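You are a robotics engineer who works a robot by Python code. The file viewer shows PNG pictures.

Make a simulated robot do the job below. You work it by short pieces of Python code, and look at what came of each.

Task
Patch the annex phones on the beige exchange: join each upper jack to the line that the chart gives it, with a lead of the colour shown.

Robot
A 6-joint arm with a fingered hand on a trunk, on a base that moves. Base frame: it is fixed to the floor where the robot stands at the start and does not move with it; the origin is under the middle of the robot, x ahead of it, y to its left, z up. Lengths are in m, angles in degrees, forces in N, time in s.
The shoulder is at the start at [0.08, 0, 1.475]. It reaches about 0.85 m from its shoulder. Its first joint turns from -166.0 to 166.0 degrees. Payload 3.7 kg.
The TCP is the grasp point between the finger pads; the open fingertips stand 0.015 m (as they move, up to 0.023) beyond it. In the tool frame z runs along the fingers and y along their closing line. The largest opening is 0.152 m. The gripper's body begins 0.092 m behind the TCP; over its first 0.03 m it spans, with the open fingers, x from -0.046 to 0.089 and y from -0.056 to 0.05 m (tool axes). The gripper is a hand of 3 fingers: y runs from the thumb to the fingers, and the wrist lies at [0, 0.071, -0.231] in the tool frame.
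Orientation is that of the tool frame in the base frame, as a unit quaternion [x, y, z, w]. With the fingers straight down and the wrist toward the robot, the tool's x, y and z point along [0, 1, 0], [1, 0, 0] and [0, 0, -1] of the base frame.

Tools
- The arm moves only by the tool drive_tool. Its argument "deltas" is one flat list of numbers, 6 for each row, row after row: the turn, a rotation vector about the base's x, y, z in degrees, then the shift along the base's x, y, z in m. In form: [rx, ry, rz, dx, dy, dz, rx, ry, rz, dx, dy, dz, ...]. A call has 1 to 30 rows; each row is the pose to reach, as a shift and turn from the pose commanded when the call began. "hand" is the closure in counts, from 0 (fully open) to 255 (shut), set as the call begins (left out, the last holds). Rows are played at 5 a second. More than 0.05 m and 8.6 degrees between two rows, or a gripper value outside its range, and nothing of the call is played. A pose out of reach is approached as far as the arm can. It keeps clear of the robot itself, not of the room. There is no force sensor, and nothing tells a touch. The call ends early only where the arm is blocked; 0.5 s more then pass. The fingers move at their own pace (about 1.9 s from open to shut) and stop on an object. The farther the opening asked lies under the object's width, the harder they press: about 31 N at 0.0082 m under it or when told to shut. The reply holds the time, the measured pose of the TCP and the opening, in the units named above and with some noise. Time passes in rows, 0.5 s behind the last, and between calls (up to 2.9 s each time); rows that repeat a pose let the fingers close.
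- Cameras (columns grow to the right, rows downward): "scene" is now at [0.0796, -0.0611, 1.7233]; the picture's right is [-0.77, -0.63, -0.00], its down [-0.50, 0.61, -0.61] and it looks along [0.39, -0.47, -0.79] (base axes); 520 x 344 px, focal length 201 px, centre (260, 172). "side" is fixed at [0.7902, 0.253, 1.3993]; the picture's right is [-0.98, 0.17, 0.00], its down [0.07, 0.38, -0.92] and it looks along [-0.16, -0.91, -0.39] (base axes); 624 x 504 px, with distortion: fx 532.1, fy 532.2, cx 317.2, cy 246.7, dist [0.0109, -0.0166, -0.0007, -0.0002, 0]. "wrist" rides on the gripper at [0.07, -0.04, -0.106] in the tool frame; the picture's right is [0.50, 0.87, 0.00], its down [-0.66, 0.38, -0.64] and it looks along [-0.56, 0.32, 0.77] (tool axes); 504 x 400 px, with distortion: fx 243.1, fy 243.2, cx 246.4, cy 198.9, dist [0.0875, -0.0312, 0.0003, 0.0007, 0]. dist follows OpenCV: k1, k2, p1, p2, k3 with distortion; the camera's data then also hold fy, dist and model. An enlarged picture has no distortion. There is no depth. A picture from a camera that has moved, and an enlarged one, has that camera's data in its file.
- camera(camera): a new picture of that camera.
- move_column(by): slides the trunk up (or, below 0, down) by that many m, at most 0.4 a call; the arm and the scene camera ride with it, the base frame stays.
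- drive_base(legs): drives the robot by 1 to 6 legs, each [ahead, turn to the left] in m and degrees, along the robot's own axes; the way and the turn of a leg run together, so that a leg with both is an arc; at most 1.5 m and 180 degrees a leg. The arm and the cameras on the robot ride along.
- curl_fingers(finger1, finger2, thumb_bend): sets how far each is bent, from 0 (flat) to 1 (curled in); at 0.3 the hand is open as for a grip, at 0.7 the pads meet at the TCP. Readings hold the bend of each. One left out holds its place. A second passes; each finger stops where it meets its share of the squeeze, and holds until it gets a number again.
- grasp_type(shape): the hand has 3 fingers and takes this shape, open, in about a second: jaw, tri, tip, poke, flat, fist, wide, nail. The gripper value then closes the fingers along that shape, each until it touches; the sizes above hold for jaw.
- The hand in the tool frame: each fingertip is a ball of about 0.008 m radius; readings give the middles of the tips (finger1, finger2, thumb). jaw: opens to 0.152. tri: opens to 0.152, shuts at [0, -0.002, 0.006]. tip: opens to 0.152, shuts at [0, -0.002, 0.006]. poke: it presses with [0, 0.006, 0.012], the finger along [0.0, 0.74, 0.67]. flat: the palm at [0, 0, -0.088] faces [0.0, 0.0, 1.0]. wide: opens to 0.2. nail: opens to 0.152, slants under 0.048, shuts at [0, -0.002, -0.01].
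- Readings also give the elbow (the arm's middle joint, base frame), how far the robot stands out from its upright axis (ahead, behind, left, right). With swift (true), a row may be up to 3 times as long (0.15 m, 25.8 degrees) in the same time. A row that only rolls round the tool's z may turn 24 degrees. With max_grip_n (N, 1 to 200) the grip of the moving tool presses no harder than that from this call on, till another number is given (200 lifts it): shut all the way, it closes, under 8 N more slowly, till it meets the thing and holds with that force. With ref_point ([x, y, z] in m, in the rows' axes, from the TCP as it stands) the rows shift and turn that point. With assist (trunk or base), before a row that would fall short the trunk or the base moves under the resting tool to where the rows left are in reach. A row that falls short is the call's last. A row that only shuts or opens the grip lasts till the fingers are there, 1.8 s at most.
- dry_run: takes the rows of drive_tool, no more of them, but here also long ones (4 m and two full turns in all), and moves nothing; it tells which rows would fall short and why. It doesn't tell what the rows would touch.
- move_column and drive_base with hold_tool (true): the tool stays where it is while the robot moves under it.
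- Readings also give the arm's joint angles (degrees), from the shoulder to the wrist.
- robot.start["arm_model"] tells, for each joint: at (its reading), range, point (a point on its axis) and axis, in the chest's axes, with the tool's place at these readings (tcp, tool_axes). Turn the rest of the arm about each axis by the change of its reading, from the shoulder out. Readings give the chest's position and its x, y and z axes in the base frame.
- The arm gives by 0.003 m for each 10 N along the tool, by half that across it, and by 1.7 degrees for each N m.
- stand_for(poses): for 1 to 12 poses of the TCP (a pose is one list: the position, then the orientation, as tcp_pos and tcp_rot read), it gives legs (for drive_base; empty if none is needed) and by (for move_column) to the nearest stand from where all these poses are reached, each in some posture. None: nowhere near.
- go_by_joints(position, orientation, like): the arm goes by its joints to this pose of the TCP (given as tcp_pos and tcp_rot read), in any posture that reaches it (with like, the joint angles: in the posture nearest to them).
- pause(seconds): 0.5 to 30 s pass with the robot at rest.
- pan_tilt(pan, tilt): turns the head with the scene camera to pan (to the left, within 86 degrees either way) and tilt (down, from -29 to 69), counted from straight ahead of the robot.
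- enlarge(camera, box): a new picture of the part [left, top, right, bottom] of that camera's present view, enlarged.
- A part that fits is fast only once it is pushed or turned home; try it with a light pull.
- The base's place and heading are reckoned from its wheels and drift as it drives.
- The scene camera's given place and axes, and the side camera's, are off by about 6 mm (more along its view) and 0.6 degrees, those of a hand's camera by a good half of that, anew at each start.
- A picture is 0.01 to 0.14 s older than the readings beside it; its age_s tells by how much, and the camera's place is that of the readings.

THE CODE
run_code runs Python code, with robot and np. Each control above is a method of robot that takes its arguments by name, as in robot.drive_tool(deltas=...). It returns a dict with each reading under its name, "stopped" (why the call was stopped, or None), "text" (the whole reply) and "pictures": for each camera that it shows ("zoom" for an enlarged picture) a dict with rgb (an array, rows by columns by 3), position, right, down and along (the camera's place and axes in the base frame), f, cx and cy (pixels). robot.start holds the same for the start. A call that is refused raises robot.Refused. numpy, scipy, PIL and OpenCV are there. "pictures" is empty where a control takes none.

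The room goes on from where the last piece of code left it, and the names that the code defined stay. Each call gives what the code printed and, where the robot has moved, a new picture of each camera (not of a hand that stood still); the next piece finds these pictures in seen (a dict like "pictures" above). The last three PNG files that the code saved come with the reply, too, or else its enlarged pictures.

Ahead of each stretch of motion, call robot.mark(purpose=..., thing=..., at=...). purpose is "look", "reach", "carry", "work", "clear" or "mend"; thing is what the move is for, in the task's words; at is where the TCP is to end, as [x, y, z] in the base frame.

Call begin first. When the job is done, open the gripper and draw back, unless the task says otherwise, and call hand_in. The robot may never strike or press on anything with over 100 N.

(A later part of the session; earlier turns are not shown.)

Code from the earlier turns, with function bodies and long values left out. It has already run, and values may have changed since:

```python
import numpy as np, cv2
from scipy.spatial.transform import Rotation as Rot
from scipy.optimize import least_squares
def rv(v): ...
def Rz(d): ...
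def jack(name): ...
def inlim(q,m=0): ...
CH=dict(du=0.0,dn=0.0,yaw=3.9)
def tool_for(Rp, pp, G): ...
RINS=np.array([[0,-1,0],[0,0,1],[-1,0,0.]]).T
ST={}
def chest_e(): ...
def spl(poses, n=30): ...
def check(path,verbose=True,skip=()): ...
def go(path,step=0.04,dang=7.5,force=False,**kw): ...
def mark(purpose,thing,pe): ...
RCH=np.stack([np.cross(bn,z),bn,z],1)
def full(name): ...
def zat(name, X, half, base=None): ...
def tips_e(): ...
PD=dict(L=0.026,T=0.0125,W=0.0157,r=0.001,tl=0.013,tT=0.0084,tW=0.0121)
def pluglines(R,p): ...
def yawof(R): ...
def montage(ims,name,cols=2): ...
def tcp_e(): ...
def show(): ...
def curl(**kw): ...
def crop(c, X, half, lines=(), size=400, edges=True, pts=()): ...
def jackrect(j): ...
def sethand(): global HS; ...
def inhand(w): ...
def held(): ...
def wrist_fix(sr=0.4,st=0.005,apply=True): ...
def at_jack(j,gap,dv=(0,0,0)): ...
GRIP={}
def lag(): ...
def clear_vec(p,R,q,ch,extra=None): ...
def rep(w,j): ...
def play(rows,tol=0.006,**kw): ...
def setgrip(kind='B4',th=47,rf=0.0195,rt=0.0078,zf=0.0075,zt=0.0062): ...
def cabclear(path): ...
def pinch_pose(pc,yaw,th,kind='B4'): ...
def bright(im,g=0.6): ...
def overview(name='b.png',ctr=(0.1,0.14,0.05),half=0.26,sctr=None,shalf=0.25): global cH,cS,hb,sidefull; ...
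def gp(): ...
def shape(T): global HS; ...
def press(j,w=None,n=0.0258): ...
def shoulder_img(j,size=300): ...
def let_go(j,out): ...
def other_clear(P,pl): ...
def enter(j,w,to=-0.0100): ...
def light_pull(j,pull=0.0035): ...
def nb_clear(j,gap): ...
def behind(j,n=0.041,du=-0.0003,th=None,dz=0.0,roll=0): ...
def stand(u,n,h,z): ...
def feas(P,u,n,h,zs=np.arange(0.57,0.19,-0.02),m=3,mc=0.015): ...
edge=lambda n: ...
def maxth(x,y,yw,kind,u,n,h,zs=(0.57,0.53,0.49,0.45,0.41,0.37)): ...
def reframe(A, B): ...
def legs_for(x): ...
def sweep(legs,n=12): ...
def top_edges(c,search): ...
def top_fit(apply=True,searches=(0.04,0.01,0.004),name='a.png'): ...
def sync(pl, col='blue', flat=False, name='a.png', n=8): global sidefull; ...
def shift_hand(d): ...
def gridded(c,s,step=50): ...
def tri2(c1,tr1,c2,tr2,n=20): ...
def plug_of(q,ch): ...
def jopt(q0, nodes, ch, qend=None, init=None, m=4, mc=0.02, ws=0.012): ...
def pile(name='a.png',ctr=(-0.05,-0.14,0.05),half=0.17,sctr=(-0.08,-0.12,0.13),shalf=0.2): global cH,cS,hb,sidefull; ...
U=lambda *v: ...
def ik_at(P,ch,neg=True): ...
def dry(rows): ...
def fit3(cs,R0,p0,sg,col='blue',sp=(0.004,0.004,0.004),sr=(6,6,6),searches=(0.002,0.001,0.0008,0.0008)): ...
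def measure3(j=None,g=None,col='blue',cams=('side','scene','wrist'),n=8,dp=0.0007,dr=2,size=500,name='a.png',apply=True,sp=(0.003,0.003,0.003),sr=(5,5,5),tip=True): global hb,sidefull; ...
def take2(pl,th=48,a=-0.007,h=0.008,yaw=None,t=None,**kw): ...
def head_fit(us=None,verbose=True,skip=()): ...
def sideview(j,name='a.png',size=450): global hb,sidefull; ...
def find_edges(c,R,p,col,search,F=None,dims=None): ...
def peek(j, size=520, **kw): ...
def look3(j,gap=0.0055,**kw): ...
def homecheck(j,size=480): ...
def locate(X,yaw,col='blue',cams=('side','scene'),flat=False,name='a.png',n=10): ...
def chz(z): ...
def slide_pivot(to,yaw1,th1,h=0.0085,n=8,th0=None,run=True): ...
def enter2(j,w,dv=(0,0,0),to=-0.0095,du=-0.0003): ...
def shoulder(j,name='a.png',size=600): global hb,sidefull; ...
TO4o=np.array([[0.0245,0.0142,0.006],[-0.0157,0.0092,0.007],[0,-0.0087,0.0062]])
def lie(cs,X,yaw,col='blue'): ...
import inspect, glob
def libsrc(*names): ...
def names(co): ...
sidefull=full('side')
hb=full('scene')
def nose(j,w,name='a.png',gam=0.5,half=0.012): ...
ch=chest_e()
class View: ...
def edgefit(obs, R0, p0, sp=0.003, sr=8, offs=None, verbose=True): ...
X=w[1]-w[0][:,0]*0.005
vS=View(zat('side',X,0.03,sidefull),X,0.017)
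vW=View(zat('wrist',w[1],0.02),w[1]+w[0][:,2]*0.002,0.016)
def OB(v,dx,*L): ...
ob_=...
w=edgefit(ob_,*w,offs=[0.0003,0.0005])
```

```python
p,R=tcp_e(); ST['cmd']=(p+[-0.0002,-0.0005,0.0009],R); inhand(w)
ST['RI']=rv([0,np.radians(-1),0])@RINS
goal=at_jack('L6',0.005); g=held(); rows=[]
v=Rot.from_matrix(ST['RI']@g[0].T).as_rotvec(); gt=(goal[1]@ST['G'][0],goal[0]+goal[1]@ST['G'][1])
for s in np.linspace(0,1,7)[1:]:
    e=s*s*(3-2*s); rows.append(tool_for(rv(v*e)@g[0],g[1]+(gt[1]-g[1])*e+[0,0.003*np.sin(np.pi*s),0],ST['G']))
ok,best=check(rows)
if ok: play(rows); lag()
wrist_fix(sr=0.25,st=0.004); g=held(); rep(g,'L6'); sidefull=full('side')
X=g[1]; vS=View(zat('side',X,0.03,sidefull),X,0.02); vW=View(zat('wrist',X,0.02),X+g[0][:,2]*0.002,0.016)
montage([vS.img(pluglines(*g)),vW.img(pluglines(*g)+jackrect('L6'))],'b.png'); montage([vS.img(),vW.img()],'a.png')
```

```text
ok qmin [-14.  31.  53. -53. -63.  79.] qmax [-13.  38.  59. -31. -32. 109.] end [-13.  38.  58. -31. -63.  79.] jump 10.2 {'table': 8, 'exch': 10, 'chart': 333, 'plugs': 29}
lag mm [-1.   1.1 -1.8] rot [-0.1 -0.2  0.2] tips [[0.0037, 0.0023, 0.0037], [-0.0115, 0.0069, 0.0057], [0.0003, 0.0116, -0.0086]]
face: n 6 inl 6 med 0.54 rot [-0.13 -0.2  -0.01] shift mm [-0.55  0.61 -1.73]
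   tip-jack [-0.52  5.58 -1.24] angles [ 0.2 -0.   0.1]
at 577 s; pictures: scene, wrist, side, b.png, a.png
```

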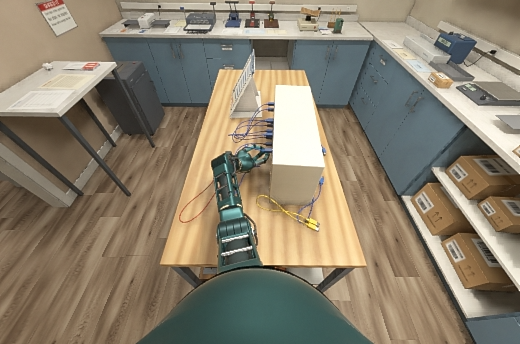

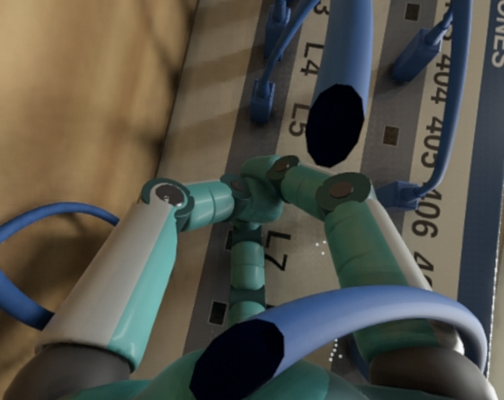

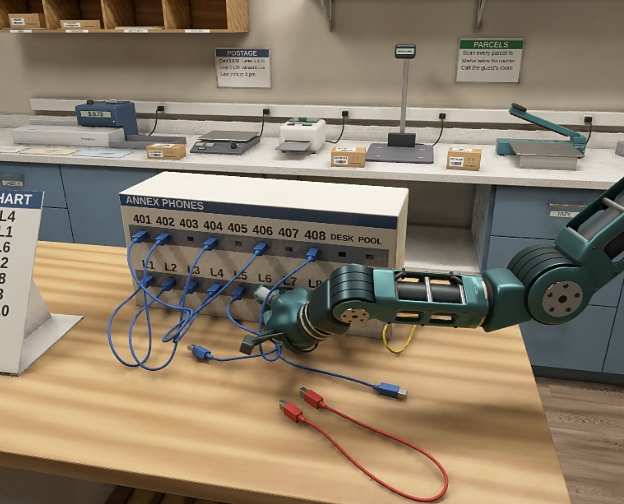

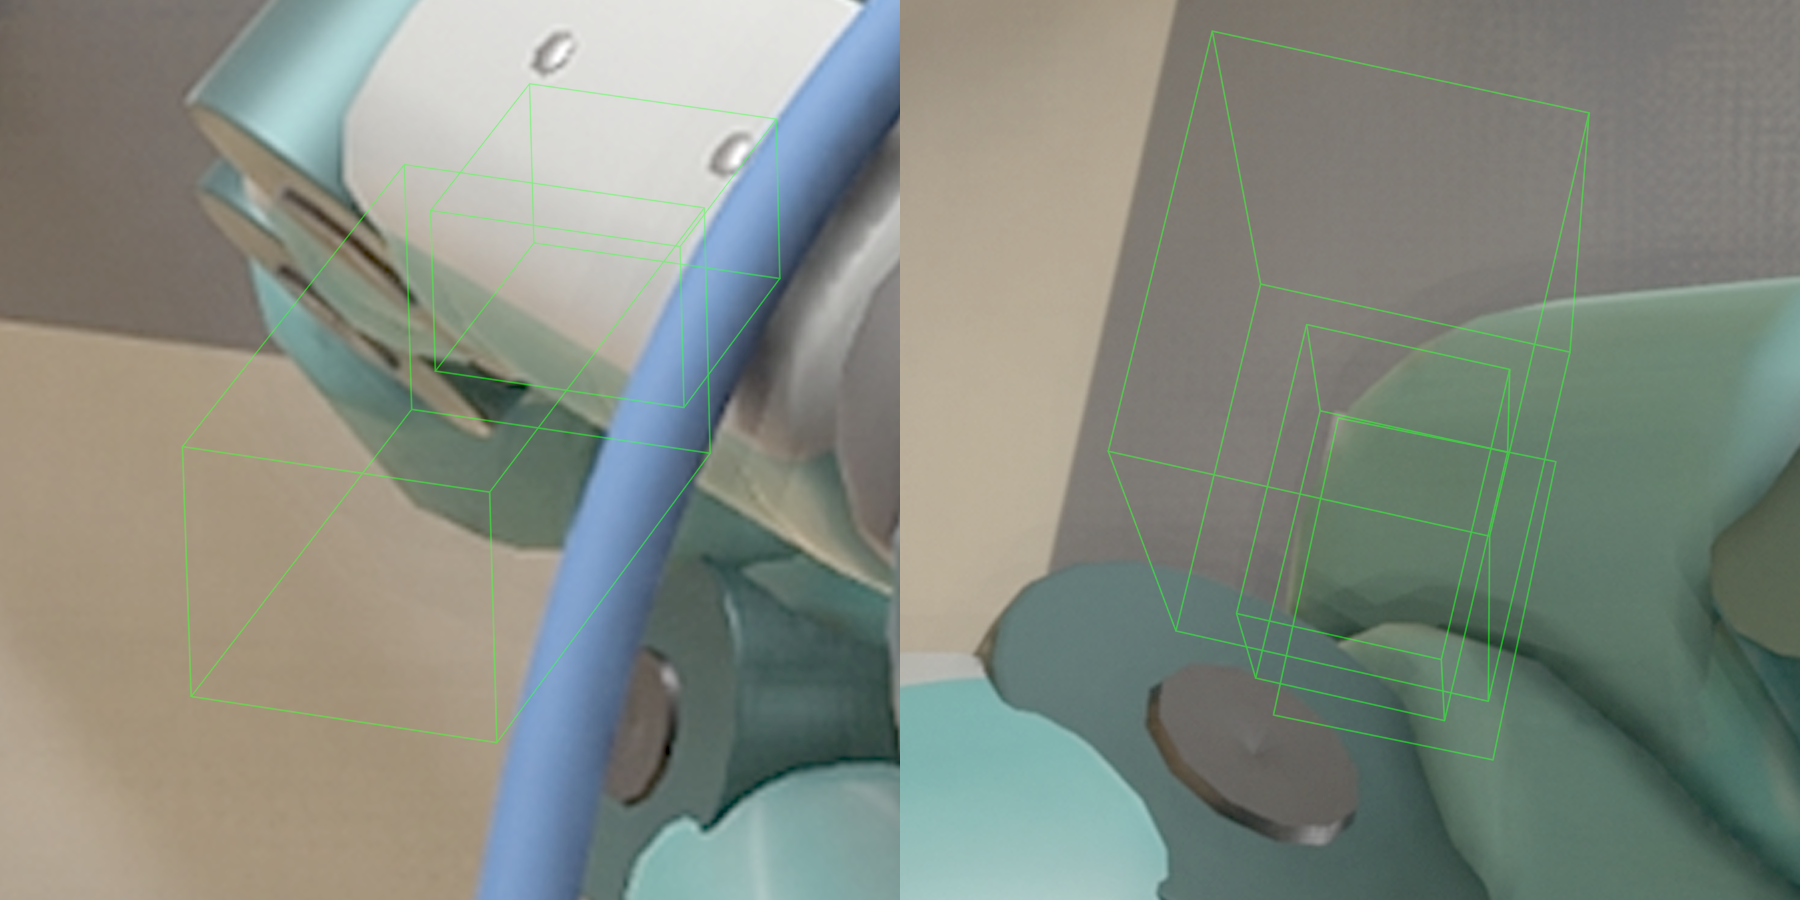

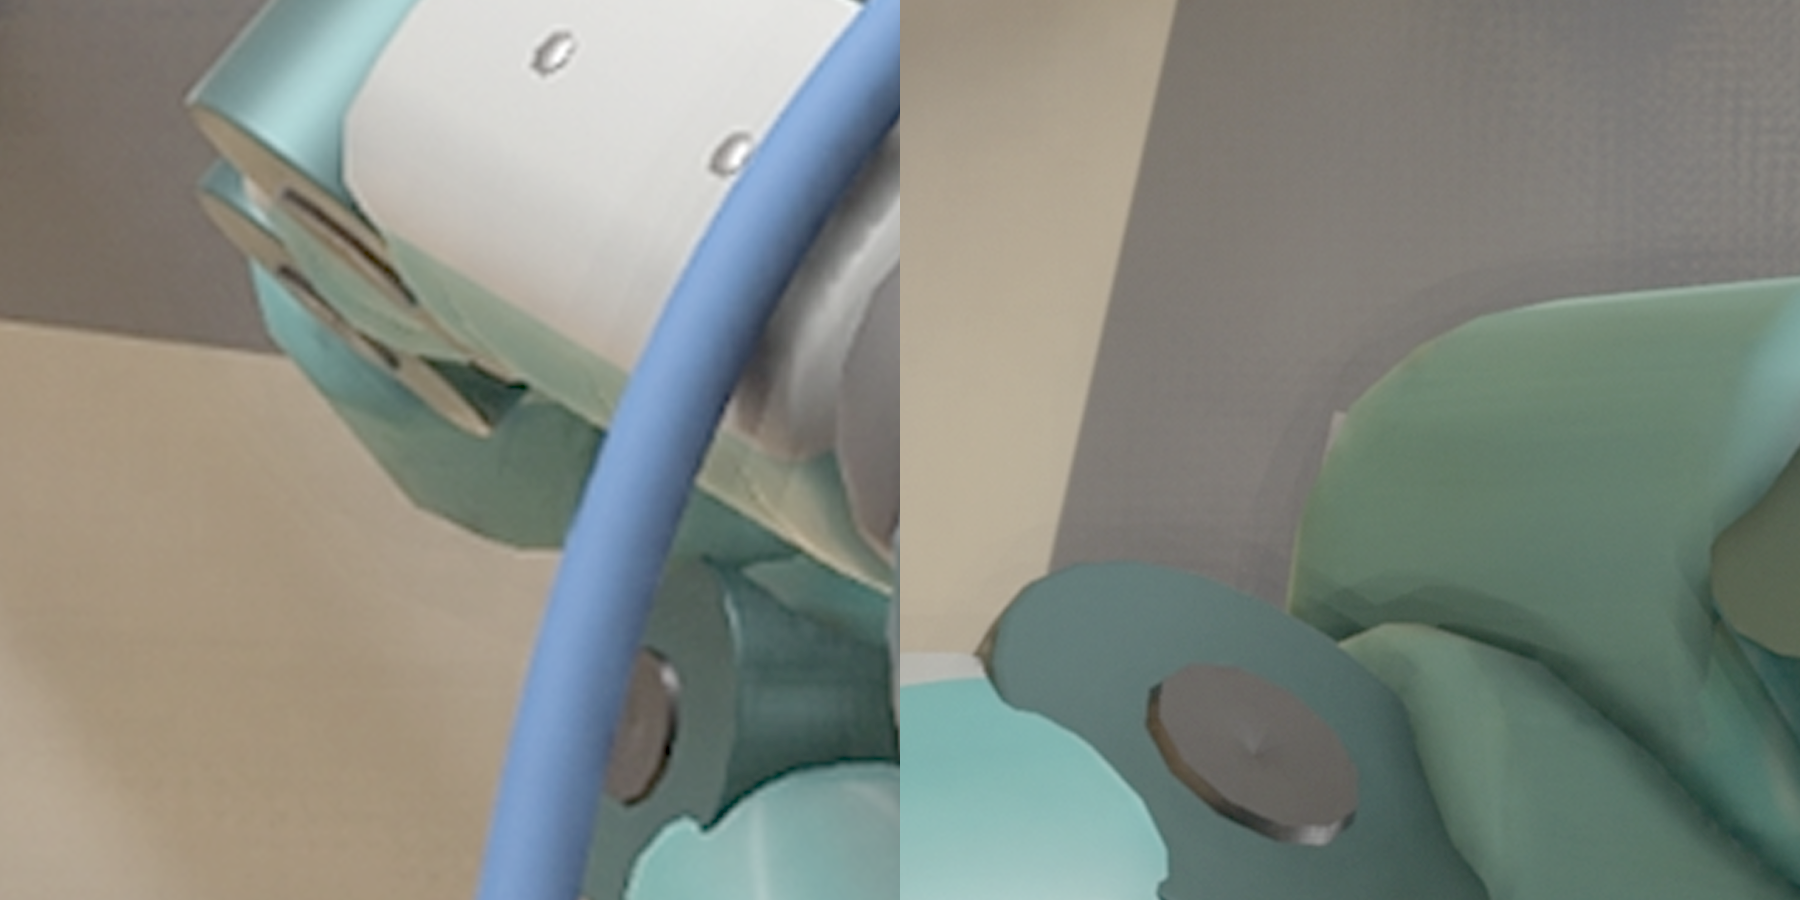

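```python
print(ST['r']['bend'],ST['r']['fingertips']); print(ST['r']['text'][:700])
overview(ctr=(0.16,0.13,0.04),half=0.22,sctr=(0.16,0.13,0.05),shalf=0.17)
X=(0.2,0.14,0.05); c3=zat('side',X,0.11,sidefull)
montage([bright(cv2.resize(c3.rgb,None,fx=2,fy=2,interpolation=cv2.INTER_CUBIC),0.8)],'a.png')
```

```text
[0.72, 0.67, 0.87] [[0.0037, 0.0023, 0.0037], [-0.0115, 0.0069, 0.0057], [0.0003, 0.0116, -0.0086]]
time_s: 576.8
tcp_pos: [0.7156, -0.5086, 0.9676]
tcp_rot: [0.763, -0.016, 0.237, 0.601]
gripper_width: 0.0015
shape: fingers
bend: [0.72, 0.67, 0.87]
fingertips: [[0.0037, 0.0023, 0.0037], [-0.0115, 0.0069, 0.0057], [0.0003, 0.0116, -0.0086]]
joint angles: [-13.6, 37.6, 0.0, 58.5, -30.8, -62.8, 79.2]
elbow: [0.3575, -0.2769, 1.0782]
joints allow a turn about the tool's z of: [60.0, -40.0]
trunk travel left (down, up): [-0.687, 0.153]
robot x, y, heading: [0.0455, -0.2101, -22.1]
stands out: [0.753, 0.268, 0.304, 0.304]
chest position: [0.0468, -0.2101, 1.3266]
chest axes: [[0.9261, -0.3773, -0.0001], [0.3773, 0.9261, -0.0001], [0.0001, 0.0, 1.0]]
head pan, tilt: [0.0, 50.0]
head: top 74 0.57 plugs 233 0.73 rot [-0.22 -0.14  0.14] shift [-1.4  0.8 -3.5  0.1]
at 577 s; pictures: b.png, a.png
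```

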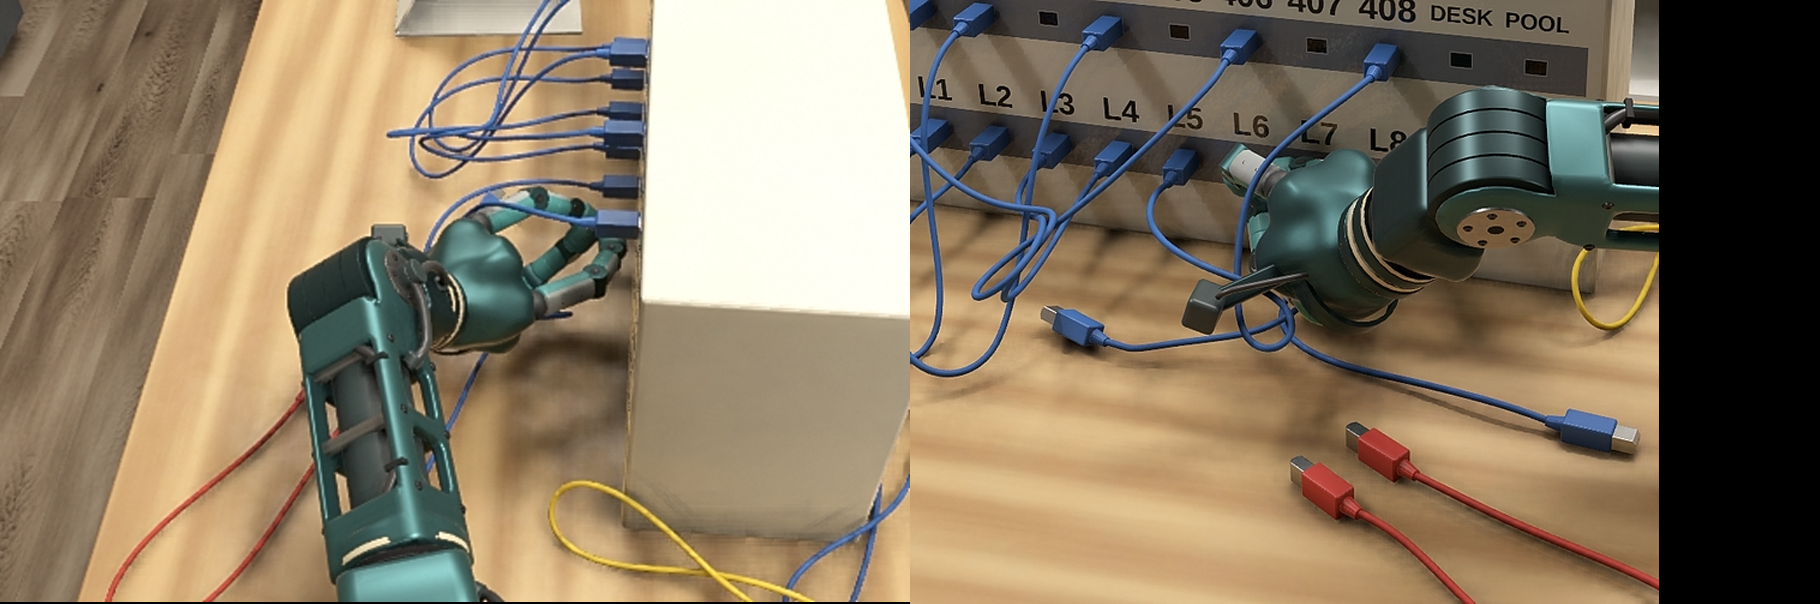

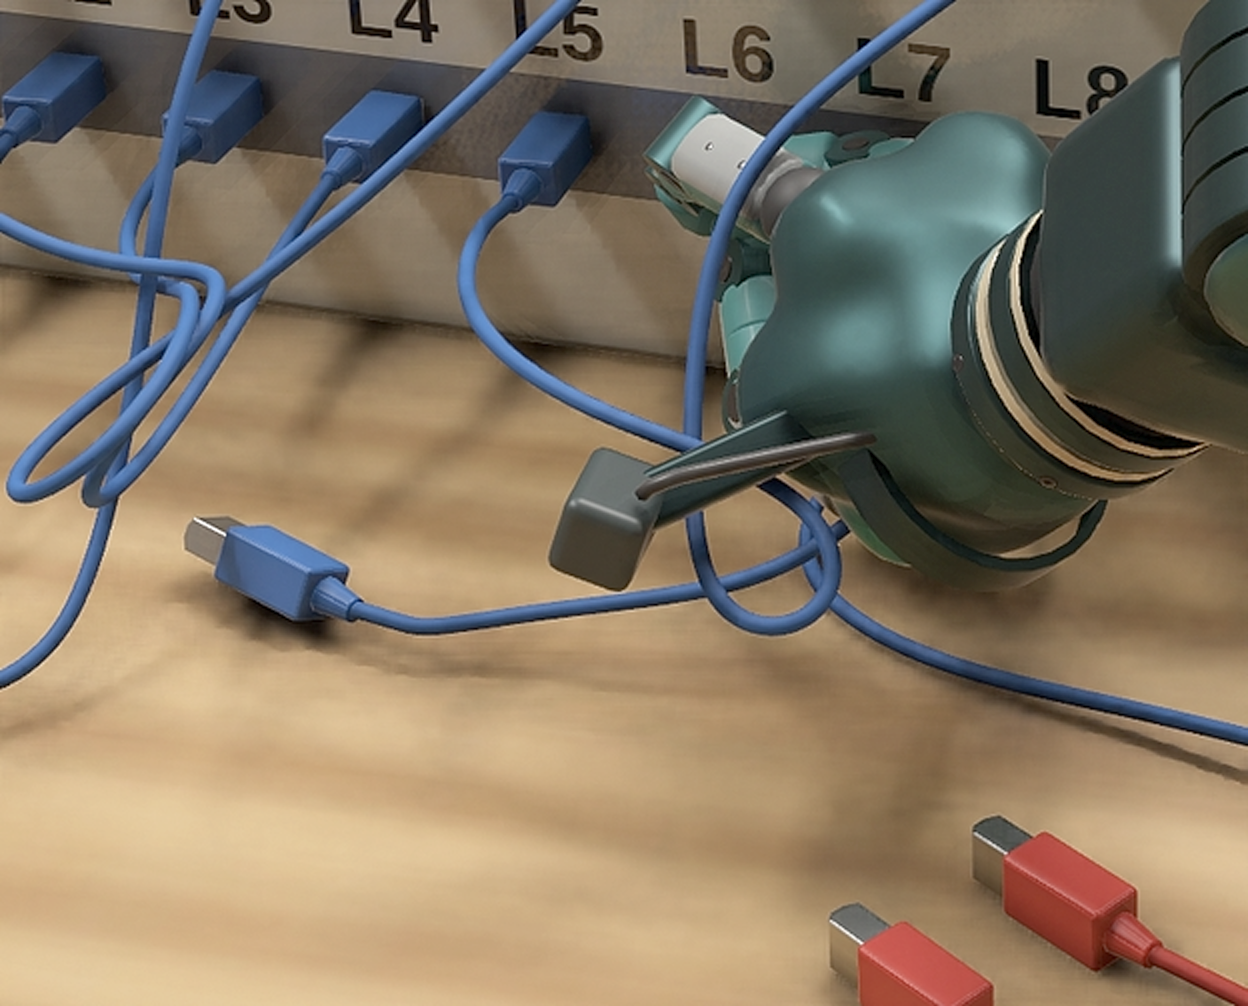

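```python
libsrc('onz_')
cs=zat('side',(-0.04,0.14,0.007),0.04,sidefull)
o,dv_=sidefull.ray(390,390); X1=o+dv_*((0.007-o[2])/dv_[2]); o,dv_=sidefull.ray(199,352); X2=o+dv_*((0.009-o[2])/dv_[2]); print(X1,X2)
pF1=locate(X1,172,cams=('side',),name='a.png'); pF2=locate(X2,-10,cams=('side',),name='b.png')
S3=(ch[1][0],ch[1][1],yawof(ch[0])); print(S3)
setgrip('B4',46); shape(TO4o)
for yw in (150,165,180,195): print(yw,maxth(pF1[1][0],pF1[1][1],yw,'B4',*S3))
```

```text
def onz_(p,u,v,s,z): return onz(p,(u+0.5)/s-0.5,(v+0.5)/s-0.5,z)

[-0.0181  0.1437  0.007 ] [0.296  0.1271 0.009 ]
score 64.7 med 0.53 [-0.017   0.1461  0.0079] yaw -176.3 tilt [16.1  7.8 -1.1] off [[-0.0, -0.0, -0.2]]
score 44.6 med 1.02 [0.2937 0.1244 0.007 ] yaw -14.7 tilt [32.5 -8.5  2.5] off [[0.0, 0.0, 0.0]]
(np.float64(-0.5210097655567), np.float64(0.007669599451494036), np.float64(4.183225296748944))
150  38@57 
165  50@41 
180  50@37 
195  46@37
at 577 s; pictures: a.png, b.png
```

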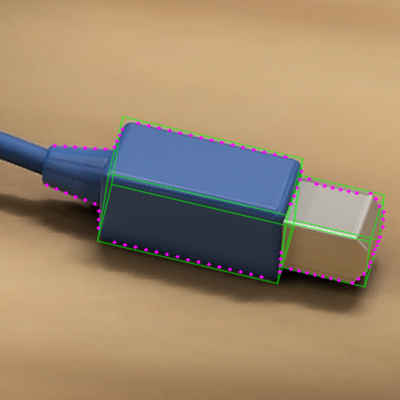

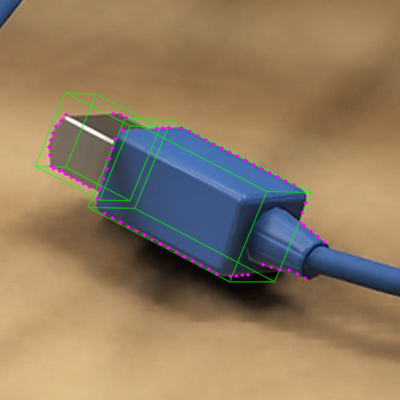

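```python
sethand(); p,R=tcp_e()
Ru=rv([0,np.radians(-18),0])@R; Ru2=rv([0,np.radians(18),0])@R
Ru=Ru if (Ru@[0,0,-1])[2]<(Ru2@[0,0,-1])[2] else Ru2
path=spl([(p+[-0.025,0.01,0.002],rv(0.6*Rot.from_matrix(Ru@R.T).as_rotvec())@R),(p+[-0.08,0.02,0.005],Ru),(p+[-0.15,0.03,0.02],Ru)],12)
ok,best=check(path); cabclear(path)
mark('mend','get the dropped '+ST['what']+' again',pF1[1])
if ok: go(path,step=0.03,dang=7)
curl(finger1=0.595,finger2=0.64,thumb_bend=0.66); sethand(); show()
overview(ctr=(0.1,0.13,0.04),half=0.24,sctr=(0.13,0.13,0.05),shalf=0.19)
```

```text
ok qmin [-27.  10.  59. -47. -65.  81.] qmax [-14.  37.  95. -32. -54.  97.] end [-27.  10.  95. -47. -65.  95.] jump 1.5 {'table': 20, 'exch': 14, 'chart': 346, 'plugs': 40}
clear(table,exch,chart,plugs,cables) [ 20.  14. 346.  40. -13.]
ok qmin [-27.  10.  59. -47. -65.  81.] qmax [-14.  37.  95. -32. -54.  97.] end [-27.  10.  95. -47. -65.  95.] jump 1.5 {'table': 20, 'exch': 14, 'chart': 346, 'plugs': 40}
t 580.5 cmd [0.0618 0.0667 0.0859] read-cmd mm [ 0.4  0.1 -0.4] 0.3 q [-26.7   9.7  95.5 -47.1 -64.6  94.2] bend [0.59, 0.64, 0.66] tips [[0.0254, 0.0146, 0.0062], [-0.0172, 0.01, 0.0058], [-0.0001, -0.016, 0.0062]]
head: top 74 0.68 plugs 267 0.66 rot [-0.24 -0.2   0.19] shift [-2.1  0.4 -4.1  0.1]
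at 580 s; pictures: scene, wrist, side, b.png
```

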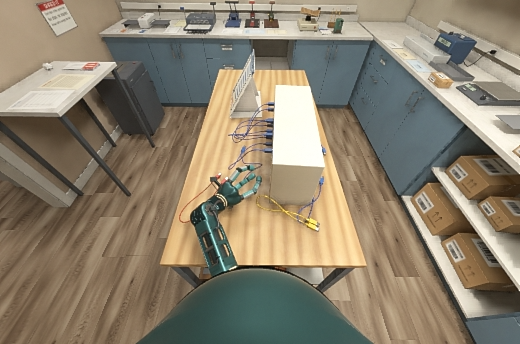

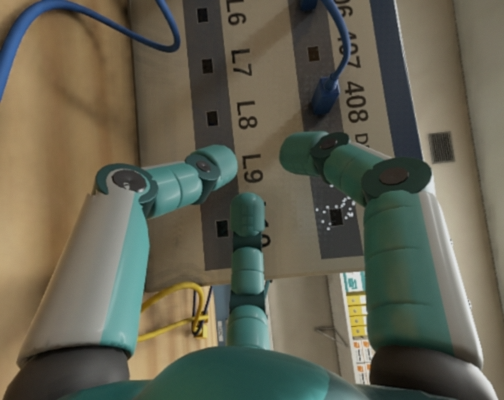

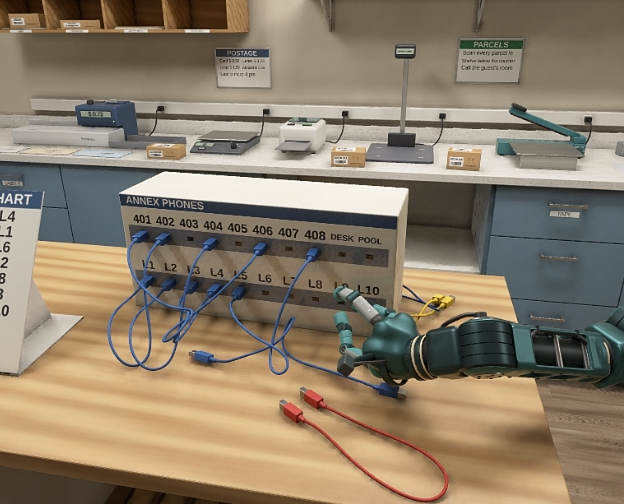

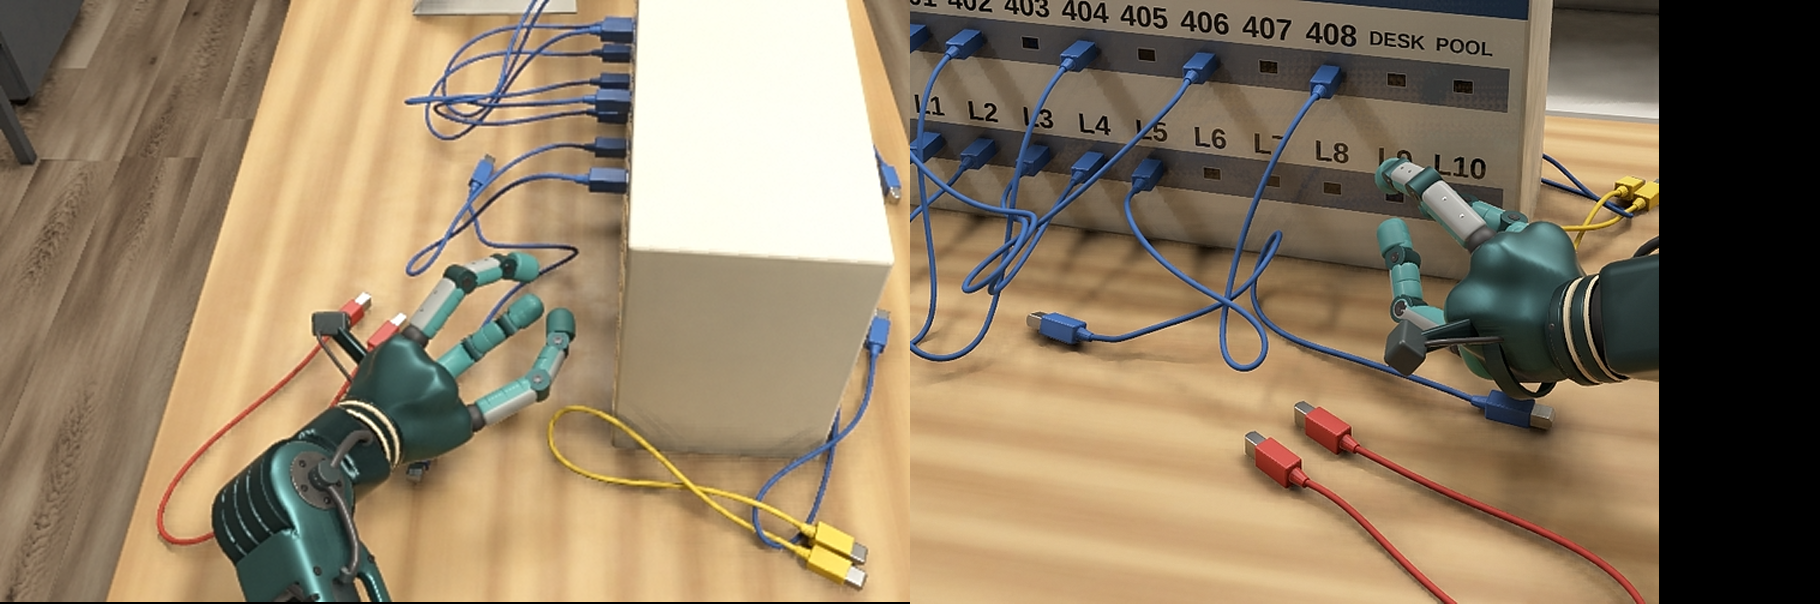

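```python
pF1=locate(pF1[1],182,cams=('side',),name=None)
vS=View(zat('side',pF1[1],0.03,sidefull),pF1[1],0.03); montage([vS.img(gam=0.7),vS.img(pluglines(*pF1),gam=0.7)],'a.png')
setgrip('B4',48)
for th in (46,48,50):
  for yw in (176,182):
    P=pinch_pose(pF1[1]+Rz(182)@[-0.0075,0,0.001],yw,th,'B4'); row=[]
    for z in (0.34,0.37,0.40,0.42,0.45):
        c_=chz(z); q=ik_at(P,c_)
        row.append('  -  ' if q is None else str(np.round(q).astype(int))+('*' if inlim(q,1) else ''))
    print(th,yw,*row,sep=' | ')
```

```text
score 51.4 med 1.07 [-0.0166  0.1446  0.0069] yaw -177.8 tilt [-10.7   7.1   0.7] off [[0.0, 0.0, 0.1]]
46 | 176 | [  -5   58   45   30 -110  165]* | [  -5   57   40   29 -105  162]* | [ -5  59  31  28 -98 159]* | [ -5  63  17  28 -90 154]* |   -  
46 | 182 | [  -6   60   41   29 -111  160]* | [  -6   60   34   28 -105  157]* | [ -6  63  21  27 -96 152]* |   -   |   -  
48 | 176 | [  -5   60   39   30 -109  164]* | [  -5   61   32   29 -103  161]* |   -   |   -   |   -  
48 | 182 | [  -6   63   33   29 -108  159]* | [  -6   65   22   28 -100  154]* |   -   |   -   |   -  
50 | 176 | [  -5   63   31   30 -106  163]* |   -   |   -   |   -   |   -  
50 | 182 | [  -6   68   21   28 -104  156]* |   -   |   -   |   -   |   -
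at 580 s; pictures: a.png
```

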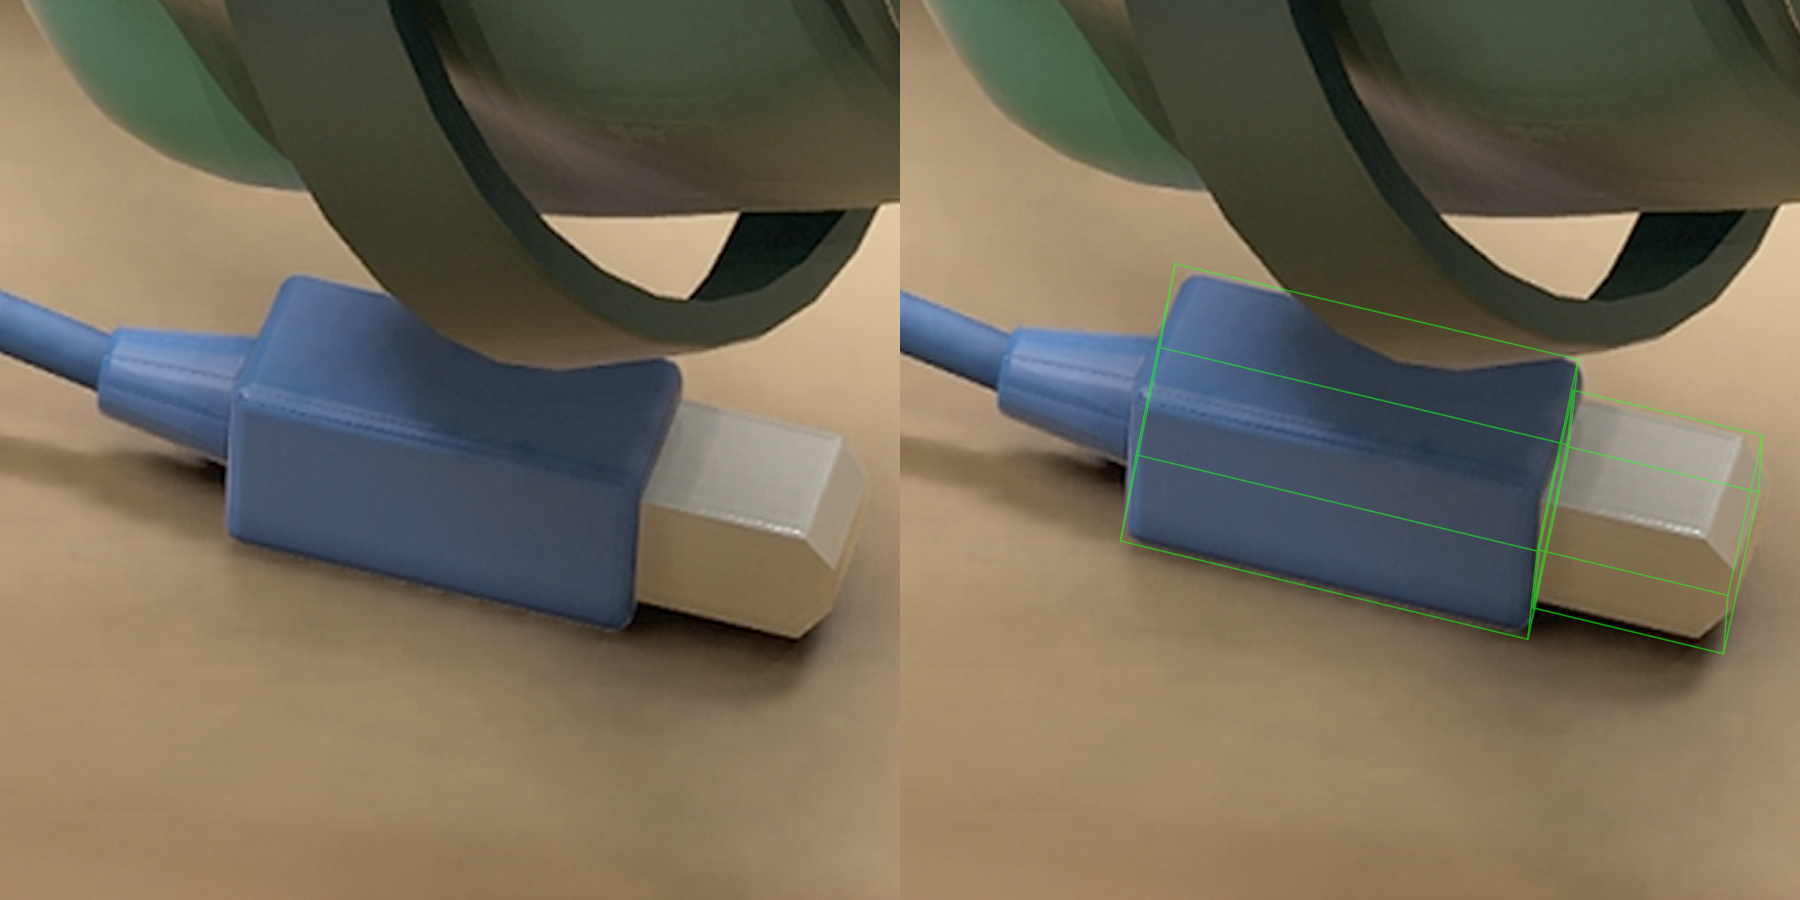

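```python
pF1=locate(pF1[1],172,cams=('side',),flat=True,name=None)
cH=zat('scene',(0.16,0.1,0.02),0.16,hb).moved(hb.R,hb.t); cS=zat('side',(0.14,0.11,0.02),0.13,sidefull)
vH=View(cH,(0.16,0.1,0.02),0.15,size=800); vS2=View(cS,(0.15,0.11,0.02),0.16,size=1100)
im=np.zeros((800,1900,3),np.uint8); im[:,:800]=vH.img(gam=0.8); im[:,800:]=vS2.img(gam=0.8)[150:950]
from PIL import Image; Image.fromarray(im).save('a.png')
```

```text
score 66.3 med 0.66 [-0.0169  0.1455  0.0073] yaw 176.5 tilt [87.2  2.  -1.9] off [[-0.0, -0.0, -0.3]]
at 580 s; pictures: a.png
```

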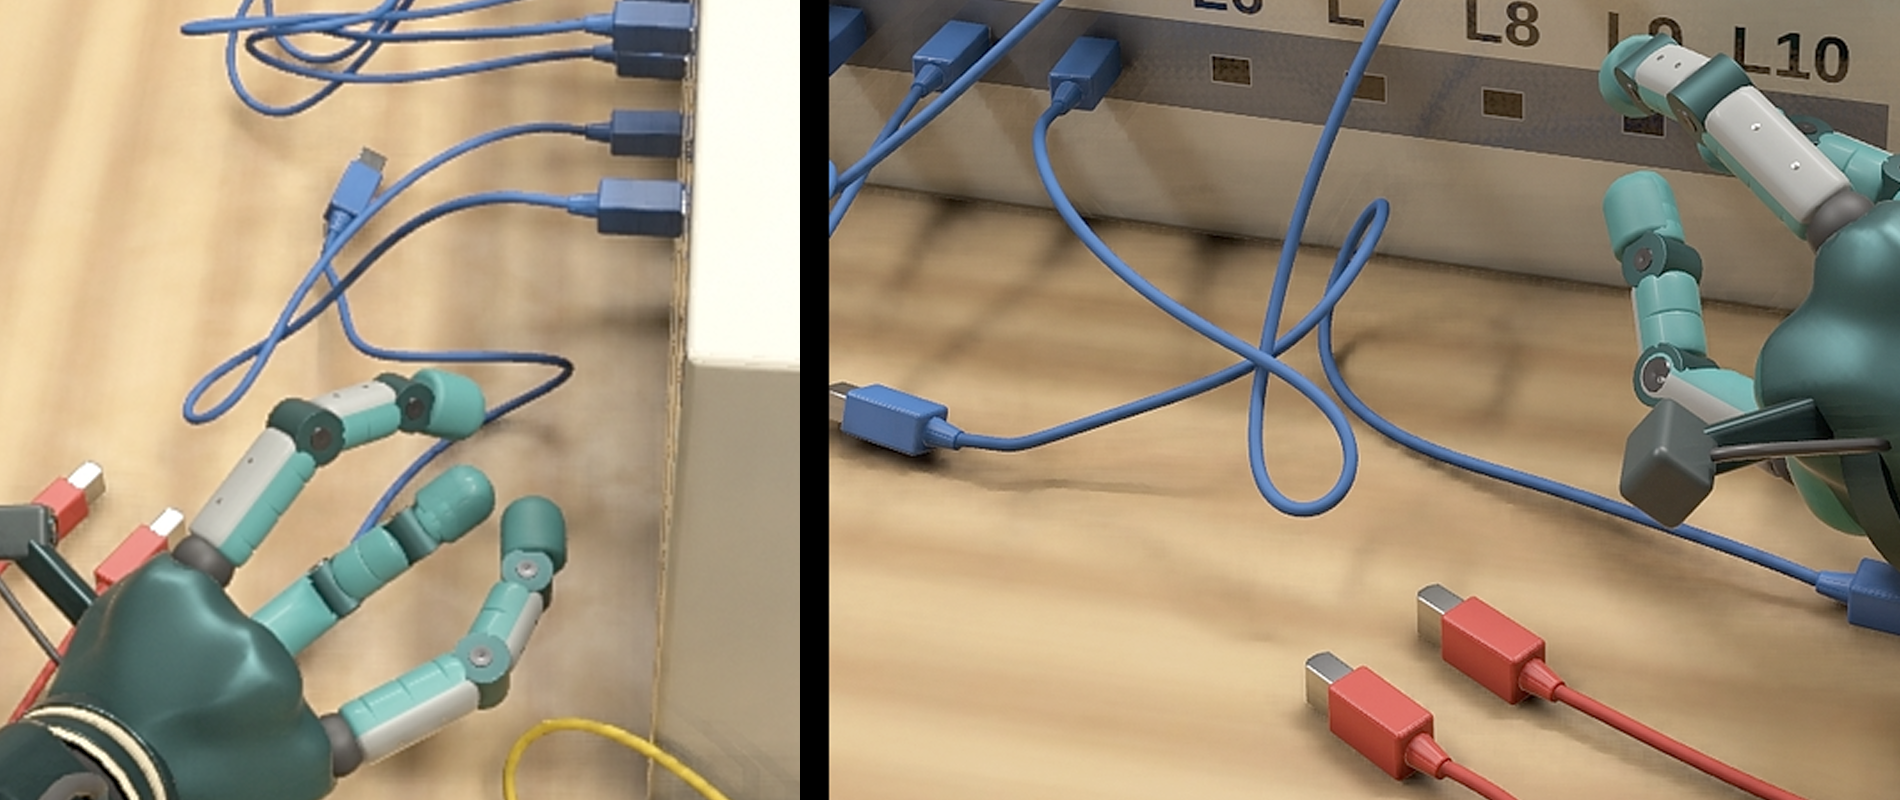

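```python
def vray(v,x,y): return v.c.ray(*((np.array([x,y],float)-v.size/2)/v.k+v.uv))
View.ray=vray
trH=[(328,245),(332,275),(343,310),(350,338),(375,353),(430,356),(500,356),(550,358),(570,367),(555,385),(520,403),(480,423),(440,450),(400,488),(362,535)]
trS=[(x-800,y+150) for x,y in [(960,440),(1010,444),(1100,417),(1180,390),(1260,360),(1320,310),(1360,260),(1382,215),(1378,203),(1355,232),(1332,285),(1325,340),(1340,390),(1385,430),(1450,457),(1560,493),(1660,522),(1750,553),(1820,581)]]
CF=tri2(vH,trH,vS2,trS,n=22); print((CF*1e3).round().astype(int).tolist())
for fl in (False,True): pF2=locate((0.294,0.124,0.007),-12,flat=fl,name='b.png' if fl else 'a.png')
```

```text
gap mm [0 0 0 0 0 0 0 0 1 0 0 0 0 1 0 1 1 1 1 1 0 1]
[[253, 140, 7], [233, 136, 11], [209, 129, 21], [186, 123, 30], [164, 113, 42], [168, 104, 36], [158, 92, 47], [151, 81, 55], [153, 70, 55], [155, 60, 54], [159, 50, 50], [168, 40, 39], [177, 41, 19], [177, 50, 9], [175, 59, 3], [170, 69, 1], [163, 77, -1], [155, 85, -2], [145, 92, -2], [133, 98, 0], [121, 104, 1], [109, 109, 2]]
score 47.5 med 0.75 [0.2859 0.1331 0.006 ] yaw -19.8 tilt [27.6  5.9 -1.4] off [[-0.0, -0.2, 0.2], [1.7, 8.3, 3.2]]
score 85.3 med 0.58 [0.2843 0.1339 0.0061] yaw -11.8 tilt [109.8  -0.5   0.7] off [[-0.0, -0.2, -0.0], [1.6, 6.3, 3.0]]
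at 580 s; pictures: a.png, b.png
```

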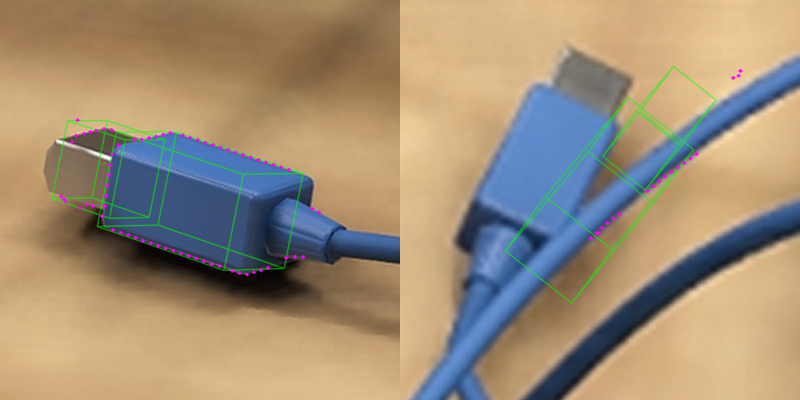

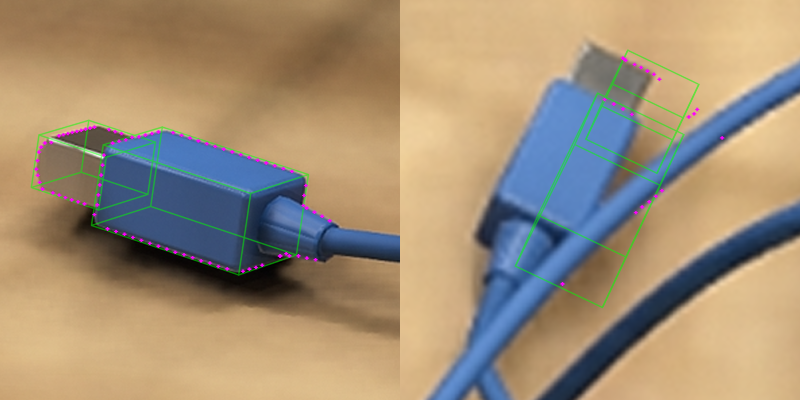

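```python
RTOP=np.array([[0,1,0],[-1,0,0],[0,0,1.]])   # grip frame for a top-down hold: a=-n, t=+u, w=up
print(RINS, np.linalg.det(RTOP))
TO3=np.array([[0.0,0,0]]*3)
def G_of(kind,th,a=0.0065):
    old=dict(GRIP); setgrip(kind,th); G=GRIP['G']; GRIP.update(old); return (G[0],G[1]+G[0]@[a,0,-0.0015])
TB3=[[0.003,0.0017,-0.004],[-0.0168,0.0097,0.0075],[0,-0.0078,0.0062]]
TB4=[[0.0168,0.0097,0.0075],[-0.0173,0.0097,0.0057],[0,-0.0078,0.0062]]
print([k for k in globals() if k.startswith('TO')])
for kind,T_ in (('B4',TB4),('B3',TB3)):
    shape(T_)
    for j in ('L6','403'):
        for nm,RI in (('top',RTOP),('side',RINS)):
            for th in (46,52):
                P=tool_for(RI,jack(j)+[0,PD['L']/2+0.005,0],G_of(kind,th)); c=clear_vec(*P,None,chest_e())
                print(kind,j,nm,th,(c*1e3).round()[[0,1,3,4]],[feas(P,u_0,0.676+0.069*(u_0-0.256),-86.1) for u_0 in (0.1,0.17,0.256)])
sethand()
```

```text
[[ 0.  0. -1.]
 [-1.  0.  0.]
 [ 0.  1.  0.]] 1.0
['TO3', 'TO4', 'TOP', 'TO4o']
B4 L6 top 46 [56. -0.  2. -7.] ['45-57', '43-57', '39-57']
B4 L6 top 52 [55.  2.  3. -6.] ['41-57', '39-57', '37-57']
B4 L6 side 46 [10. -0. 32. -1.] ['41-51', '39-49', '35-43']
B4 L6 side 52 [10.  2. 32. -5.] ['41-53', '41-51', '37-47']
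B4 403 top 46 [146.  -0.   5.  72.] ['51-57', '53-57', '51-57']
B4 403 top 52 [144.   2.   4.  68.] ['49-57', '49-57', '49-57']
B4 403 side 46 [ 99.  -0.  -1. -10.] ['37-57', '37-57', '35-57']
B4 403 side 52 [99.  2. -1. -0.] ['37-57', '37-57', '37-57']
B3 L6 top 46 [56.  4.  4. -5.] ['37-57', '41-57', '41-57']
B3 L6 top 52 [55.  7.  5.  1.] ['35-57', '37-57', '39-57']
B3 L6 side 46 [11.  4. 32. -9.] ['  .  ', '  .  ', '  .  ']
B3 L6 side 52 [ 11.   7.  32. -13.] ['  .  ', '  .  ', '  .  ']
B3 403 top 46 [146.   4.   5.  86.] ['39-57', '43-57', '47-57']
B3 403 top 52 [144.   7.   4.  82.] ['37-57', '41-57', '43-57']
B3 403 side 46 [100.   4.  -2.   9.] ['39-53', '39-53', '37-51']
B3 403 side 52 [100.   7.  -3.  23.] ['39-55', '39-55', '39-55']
at 580 s; pictures: none, as the robot has not moved
```

```python
TO3=np.array(TB3); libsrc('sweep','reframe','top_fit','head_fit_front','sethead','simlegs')
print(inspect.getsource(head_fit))
```

```text
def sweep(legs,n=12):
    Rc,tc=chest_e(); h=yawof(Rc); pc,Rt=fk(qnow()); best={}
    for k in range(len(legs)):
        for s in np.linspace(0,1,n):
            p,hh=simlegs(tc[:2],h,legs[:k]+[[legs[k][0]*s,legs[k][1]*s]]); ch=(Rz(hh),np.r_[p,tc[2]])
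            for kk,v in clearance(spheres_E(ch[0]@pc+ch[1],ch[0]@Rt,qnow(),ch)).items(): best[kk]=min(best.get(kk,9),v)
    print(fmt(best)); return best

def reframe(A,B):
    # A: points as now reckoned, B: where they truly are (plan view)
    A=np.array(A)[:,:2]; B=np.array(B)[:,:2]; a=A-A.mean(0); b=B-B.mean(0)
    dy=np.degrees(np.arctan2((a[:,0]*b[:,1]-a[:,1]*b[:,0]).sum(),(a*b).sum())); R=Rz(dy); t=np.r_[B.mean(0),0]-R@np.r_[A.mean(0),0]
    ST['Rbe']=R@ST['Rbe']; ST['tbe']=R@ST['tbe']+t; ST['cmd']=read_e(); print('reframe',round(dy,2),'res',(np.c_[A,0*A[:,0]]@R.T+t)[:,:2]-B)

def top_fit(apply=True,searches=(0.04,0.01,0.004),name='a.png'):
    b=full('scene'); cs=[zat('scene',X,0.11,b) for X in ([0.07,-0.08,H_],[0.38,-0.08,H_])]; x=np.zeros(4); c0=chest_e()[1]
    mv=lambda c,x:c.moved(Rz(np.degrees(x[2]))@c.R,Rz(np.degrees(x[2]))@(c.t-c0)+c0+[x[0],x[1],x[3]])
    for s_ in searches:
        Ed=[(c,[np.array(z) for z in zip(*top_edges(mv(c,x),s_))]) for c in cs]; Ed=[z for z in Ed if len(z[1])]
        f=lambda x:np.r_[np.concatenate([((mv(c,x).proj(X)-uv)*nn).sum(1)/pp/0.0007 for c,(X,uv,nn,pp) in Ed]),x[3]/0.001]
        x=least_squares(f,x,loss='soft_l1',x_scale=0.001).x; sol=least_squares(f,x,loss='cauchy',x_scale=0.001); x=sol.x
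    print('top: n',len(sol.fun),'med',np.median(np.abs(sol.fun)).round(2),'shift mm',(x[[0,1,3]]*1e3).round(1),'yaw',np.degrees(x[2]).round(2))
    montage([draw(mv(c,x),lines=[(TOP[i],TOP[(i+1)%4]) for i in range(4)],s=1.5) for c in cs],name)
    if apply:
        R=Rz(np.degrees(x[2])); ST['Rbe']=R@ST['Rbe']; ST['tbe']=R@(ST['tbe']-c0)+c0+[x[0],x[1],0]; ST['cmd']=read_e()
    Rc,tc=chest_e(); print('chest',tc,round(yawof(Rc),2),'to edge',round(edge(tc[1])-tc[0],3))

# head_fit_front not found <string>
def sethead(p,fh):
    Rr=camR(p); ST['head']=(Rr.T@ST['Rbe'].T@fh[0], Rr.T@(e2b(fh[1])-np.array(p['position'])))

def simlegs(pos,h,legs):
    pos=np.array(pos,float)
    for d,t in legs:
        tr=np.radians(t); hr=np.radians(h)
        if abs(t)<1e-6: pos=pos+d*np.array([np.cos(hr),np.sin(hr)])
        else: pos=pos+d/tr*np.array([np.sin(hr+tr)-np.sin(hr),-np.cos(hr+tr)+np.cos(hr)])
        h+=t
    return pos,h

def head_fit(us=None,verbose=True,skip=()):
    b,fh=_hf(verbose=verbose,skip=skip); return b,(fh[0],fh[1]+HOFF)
at 580 s; pictures: none, as the robot has not moved
```

```python
shape(TB4); print(RCH.round(3), CH)
Pk=pinch_pose(pF1[1]+Rz(176)@[-0.0075,0,0.001],176,48,'B4')
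P403=tool_for(RTOP,jack('403')+[0,PD['L']/2+0.005,0],G_of('B4',48)); PL6s=tool_for(RINS,jack('L6')+[0,PD['L']/2+0.005,0],G_of('B4',48)); PL6t=tool_for(RTOP,jack('L6')+[0,PD['L']/2+0.005,0],G_of('B4',48))
Pc0=(np.array([0.574,0.169,0.141]),RCH); Pc1=(np.array([0.574-0.146,0.157,0.141]),RCH)
for u_0 in (0.15,0.2,0.256):
    n_0=0.676+0.069*(u_0-0.256); print('u',u_0)
    for nm,P in (('pick',Pk),('403',P403),('L6s',PL6s),('L6t',PL6t),('ch0',Pc0),('ch1',Pc1)):
        print('   ',nm,feas(P,u_0,n_0,-86.1),[None if (q:=ik_at(P,stand(u_0,n_0,-86.1,z))) is None else q.round().astype(int).tolist() for z in (0.45,0.52)])
sethand()
```

```text
[[-0.29  -0.059  0.955]
 [ 0.455  0.869  0.192]
 [-0.842  0.491 -0.225]] {'du': 0.171, 'dn': 0.012, 'yaw': 3.9}
u 0.15
    pick 53-57 [[7, 35, 67, -20, -127, 46], [7, 36, 50, -18, -111, 52]]
    403 51-57 [[-26, 43, 85, -36, -119, -27], [-26, 37, 79, -33, -110, -20]]
    L6s 39-49 [[21, 27, 55, 65, -86, -46], None]
    L6t 41-57 [[-10, 28, 92, -30, -106, -34], [-10, 24, 82, -29, -94, -28]]
    ch0 35-57 [[-22, 28, 83, 36, -61, -113], [-22, 26, 71, 42, -50, -124]]
    ch1 37-57 [[-3, 23, 92, 48, -76, -125], [-3, 21, 80, 51, -67, -136]]
u 0.2
    pick 51-55 [[13, 36, 64, -23, -123, 40], [13, 38, 45, -20, -107, 47]]
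    403 51-57 [[-20, 40, 91, -35, -119, -33], [-20, 34, 85, -32, -110, -26]]
    L6s 39-47 [[27, 33, 45, 65, -89, -53], None]
    L6t 41-57 [[-3, 27, 94, -28, -104, -40], [-3, 24, 84, -27, -92, -34]]
    ch0 35-57 [[-16, 25, 88, 40, -67, -117], [-16, 23, 76, 45, -56, -128]]
    ch1 37-57 [[4, 23, 92, 51, -80, -129], [4, 21, 80, 54, -72, -141]]
u 0.256
    pick 49-53 [[19, 40, 57, -24, -118, 35], [19, 44, 34, -22, -100, 43]]
    403 51-57 [[-13, 37, 96, -34, -119, -39], [-13, 31, 90, -31, -109, -32]]
    L6s 37-43 [[33, 46, 18, 63, -88, -68], None]
    L6t 39-57 [[5, 27, 93, -25, -101, -46], [5, 24, 83, -25, -88, -40]]
    ch0 35-57 [[-8, 23, 91, 44, -72, -121], [-8, 21, 79, 49, -62, -133]]
    ch1 35-57 [[12, 24, 90, 55, -85, -134], [12, 22, 77, 57, -78, -146]]
at 580 s; pictures: none, as the robot has not moved
```

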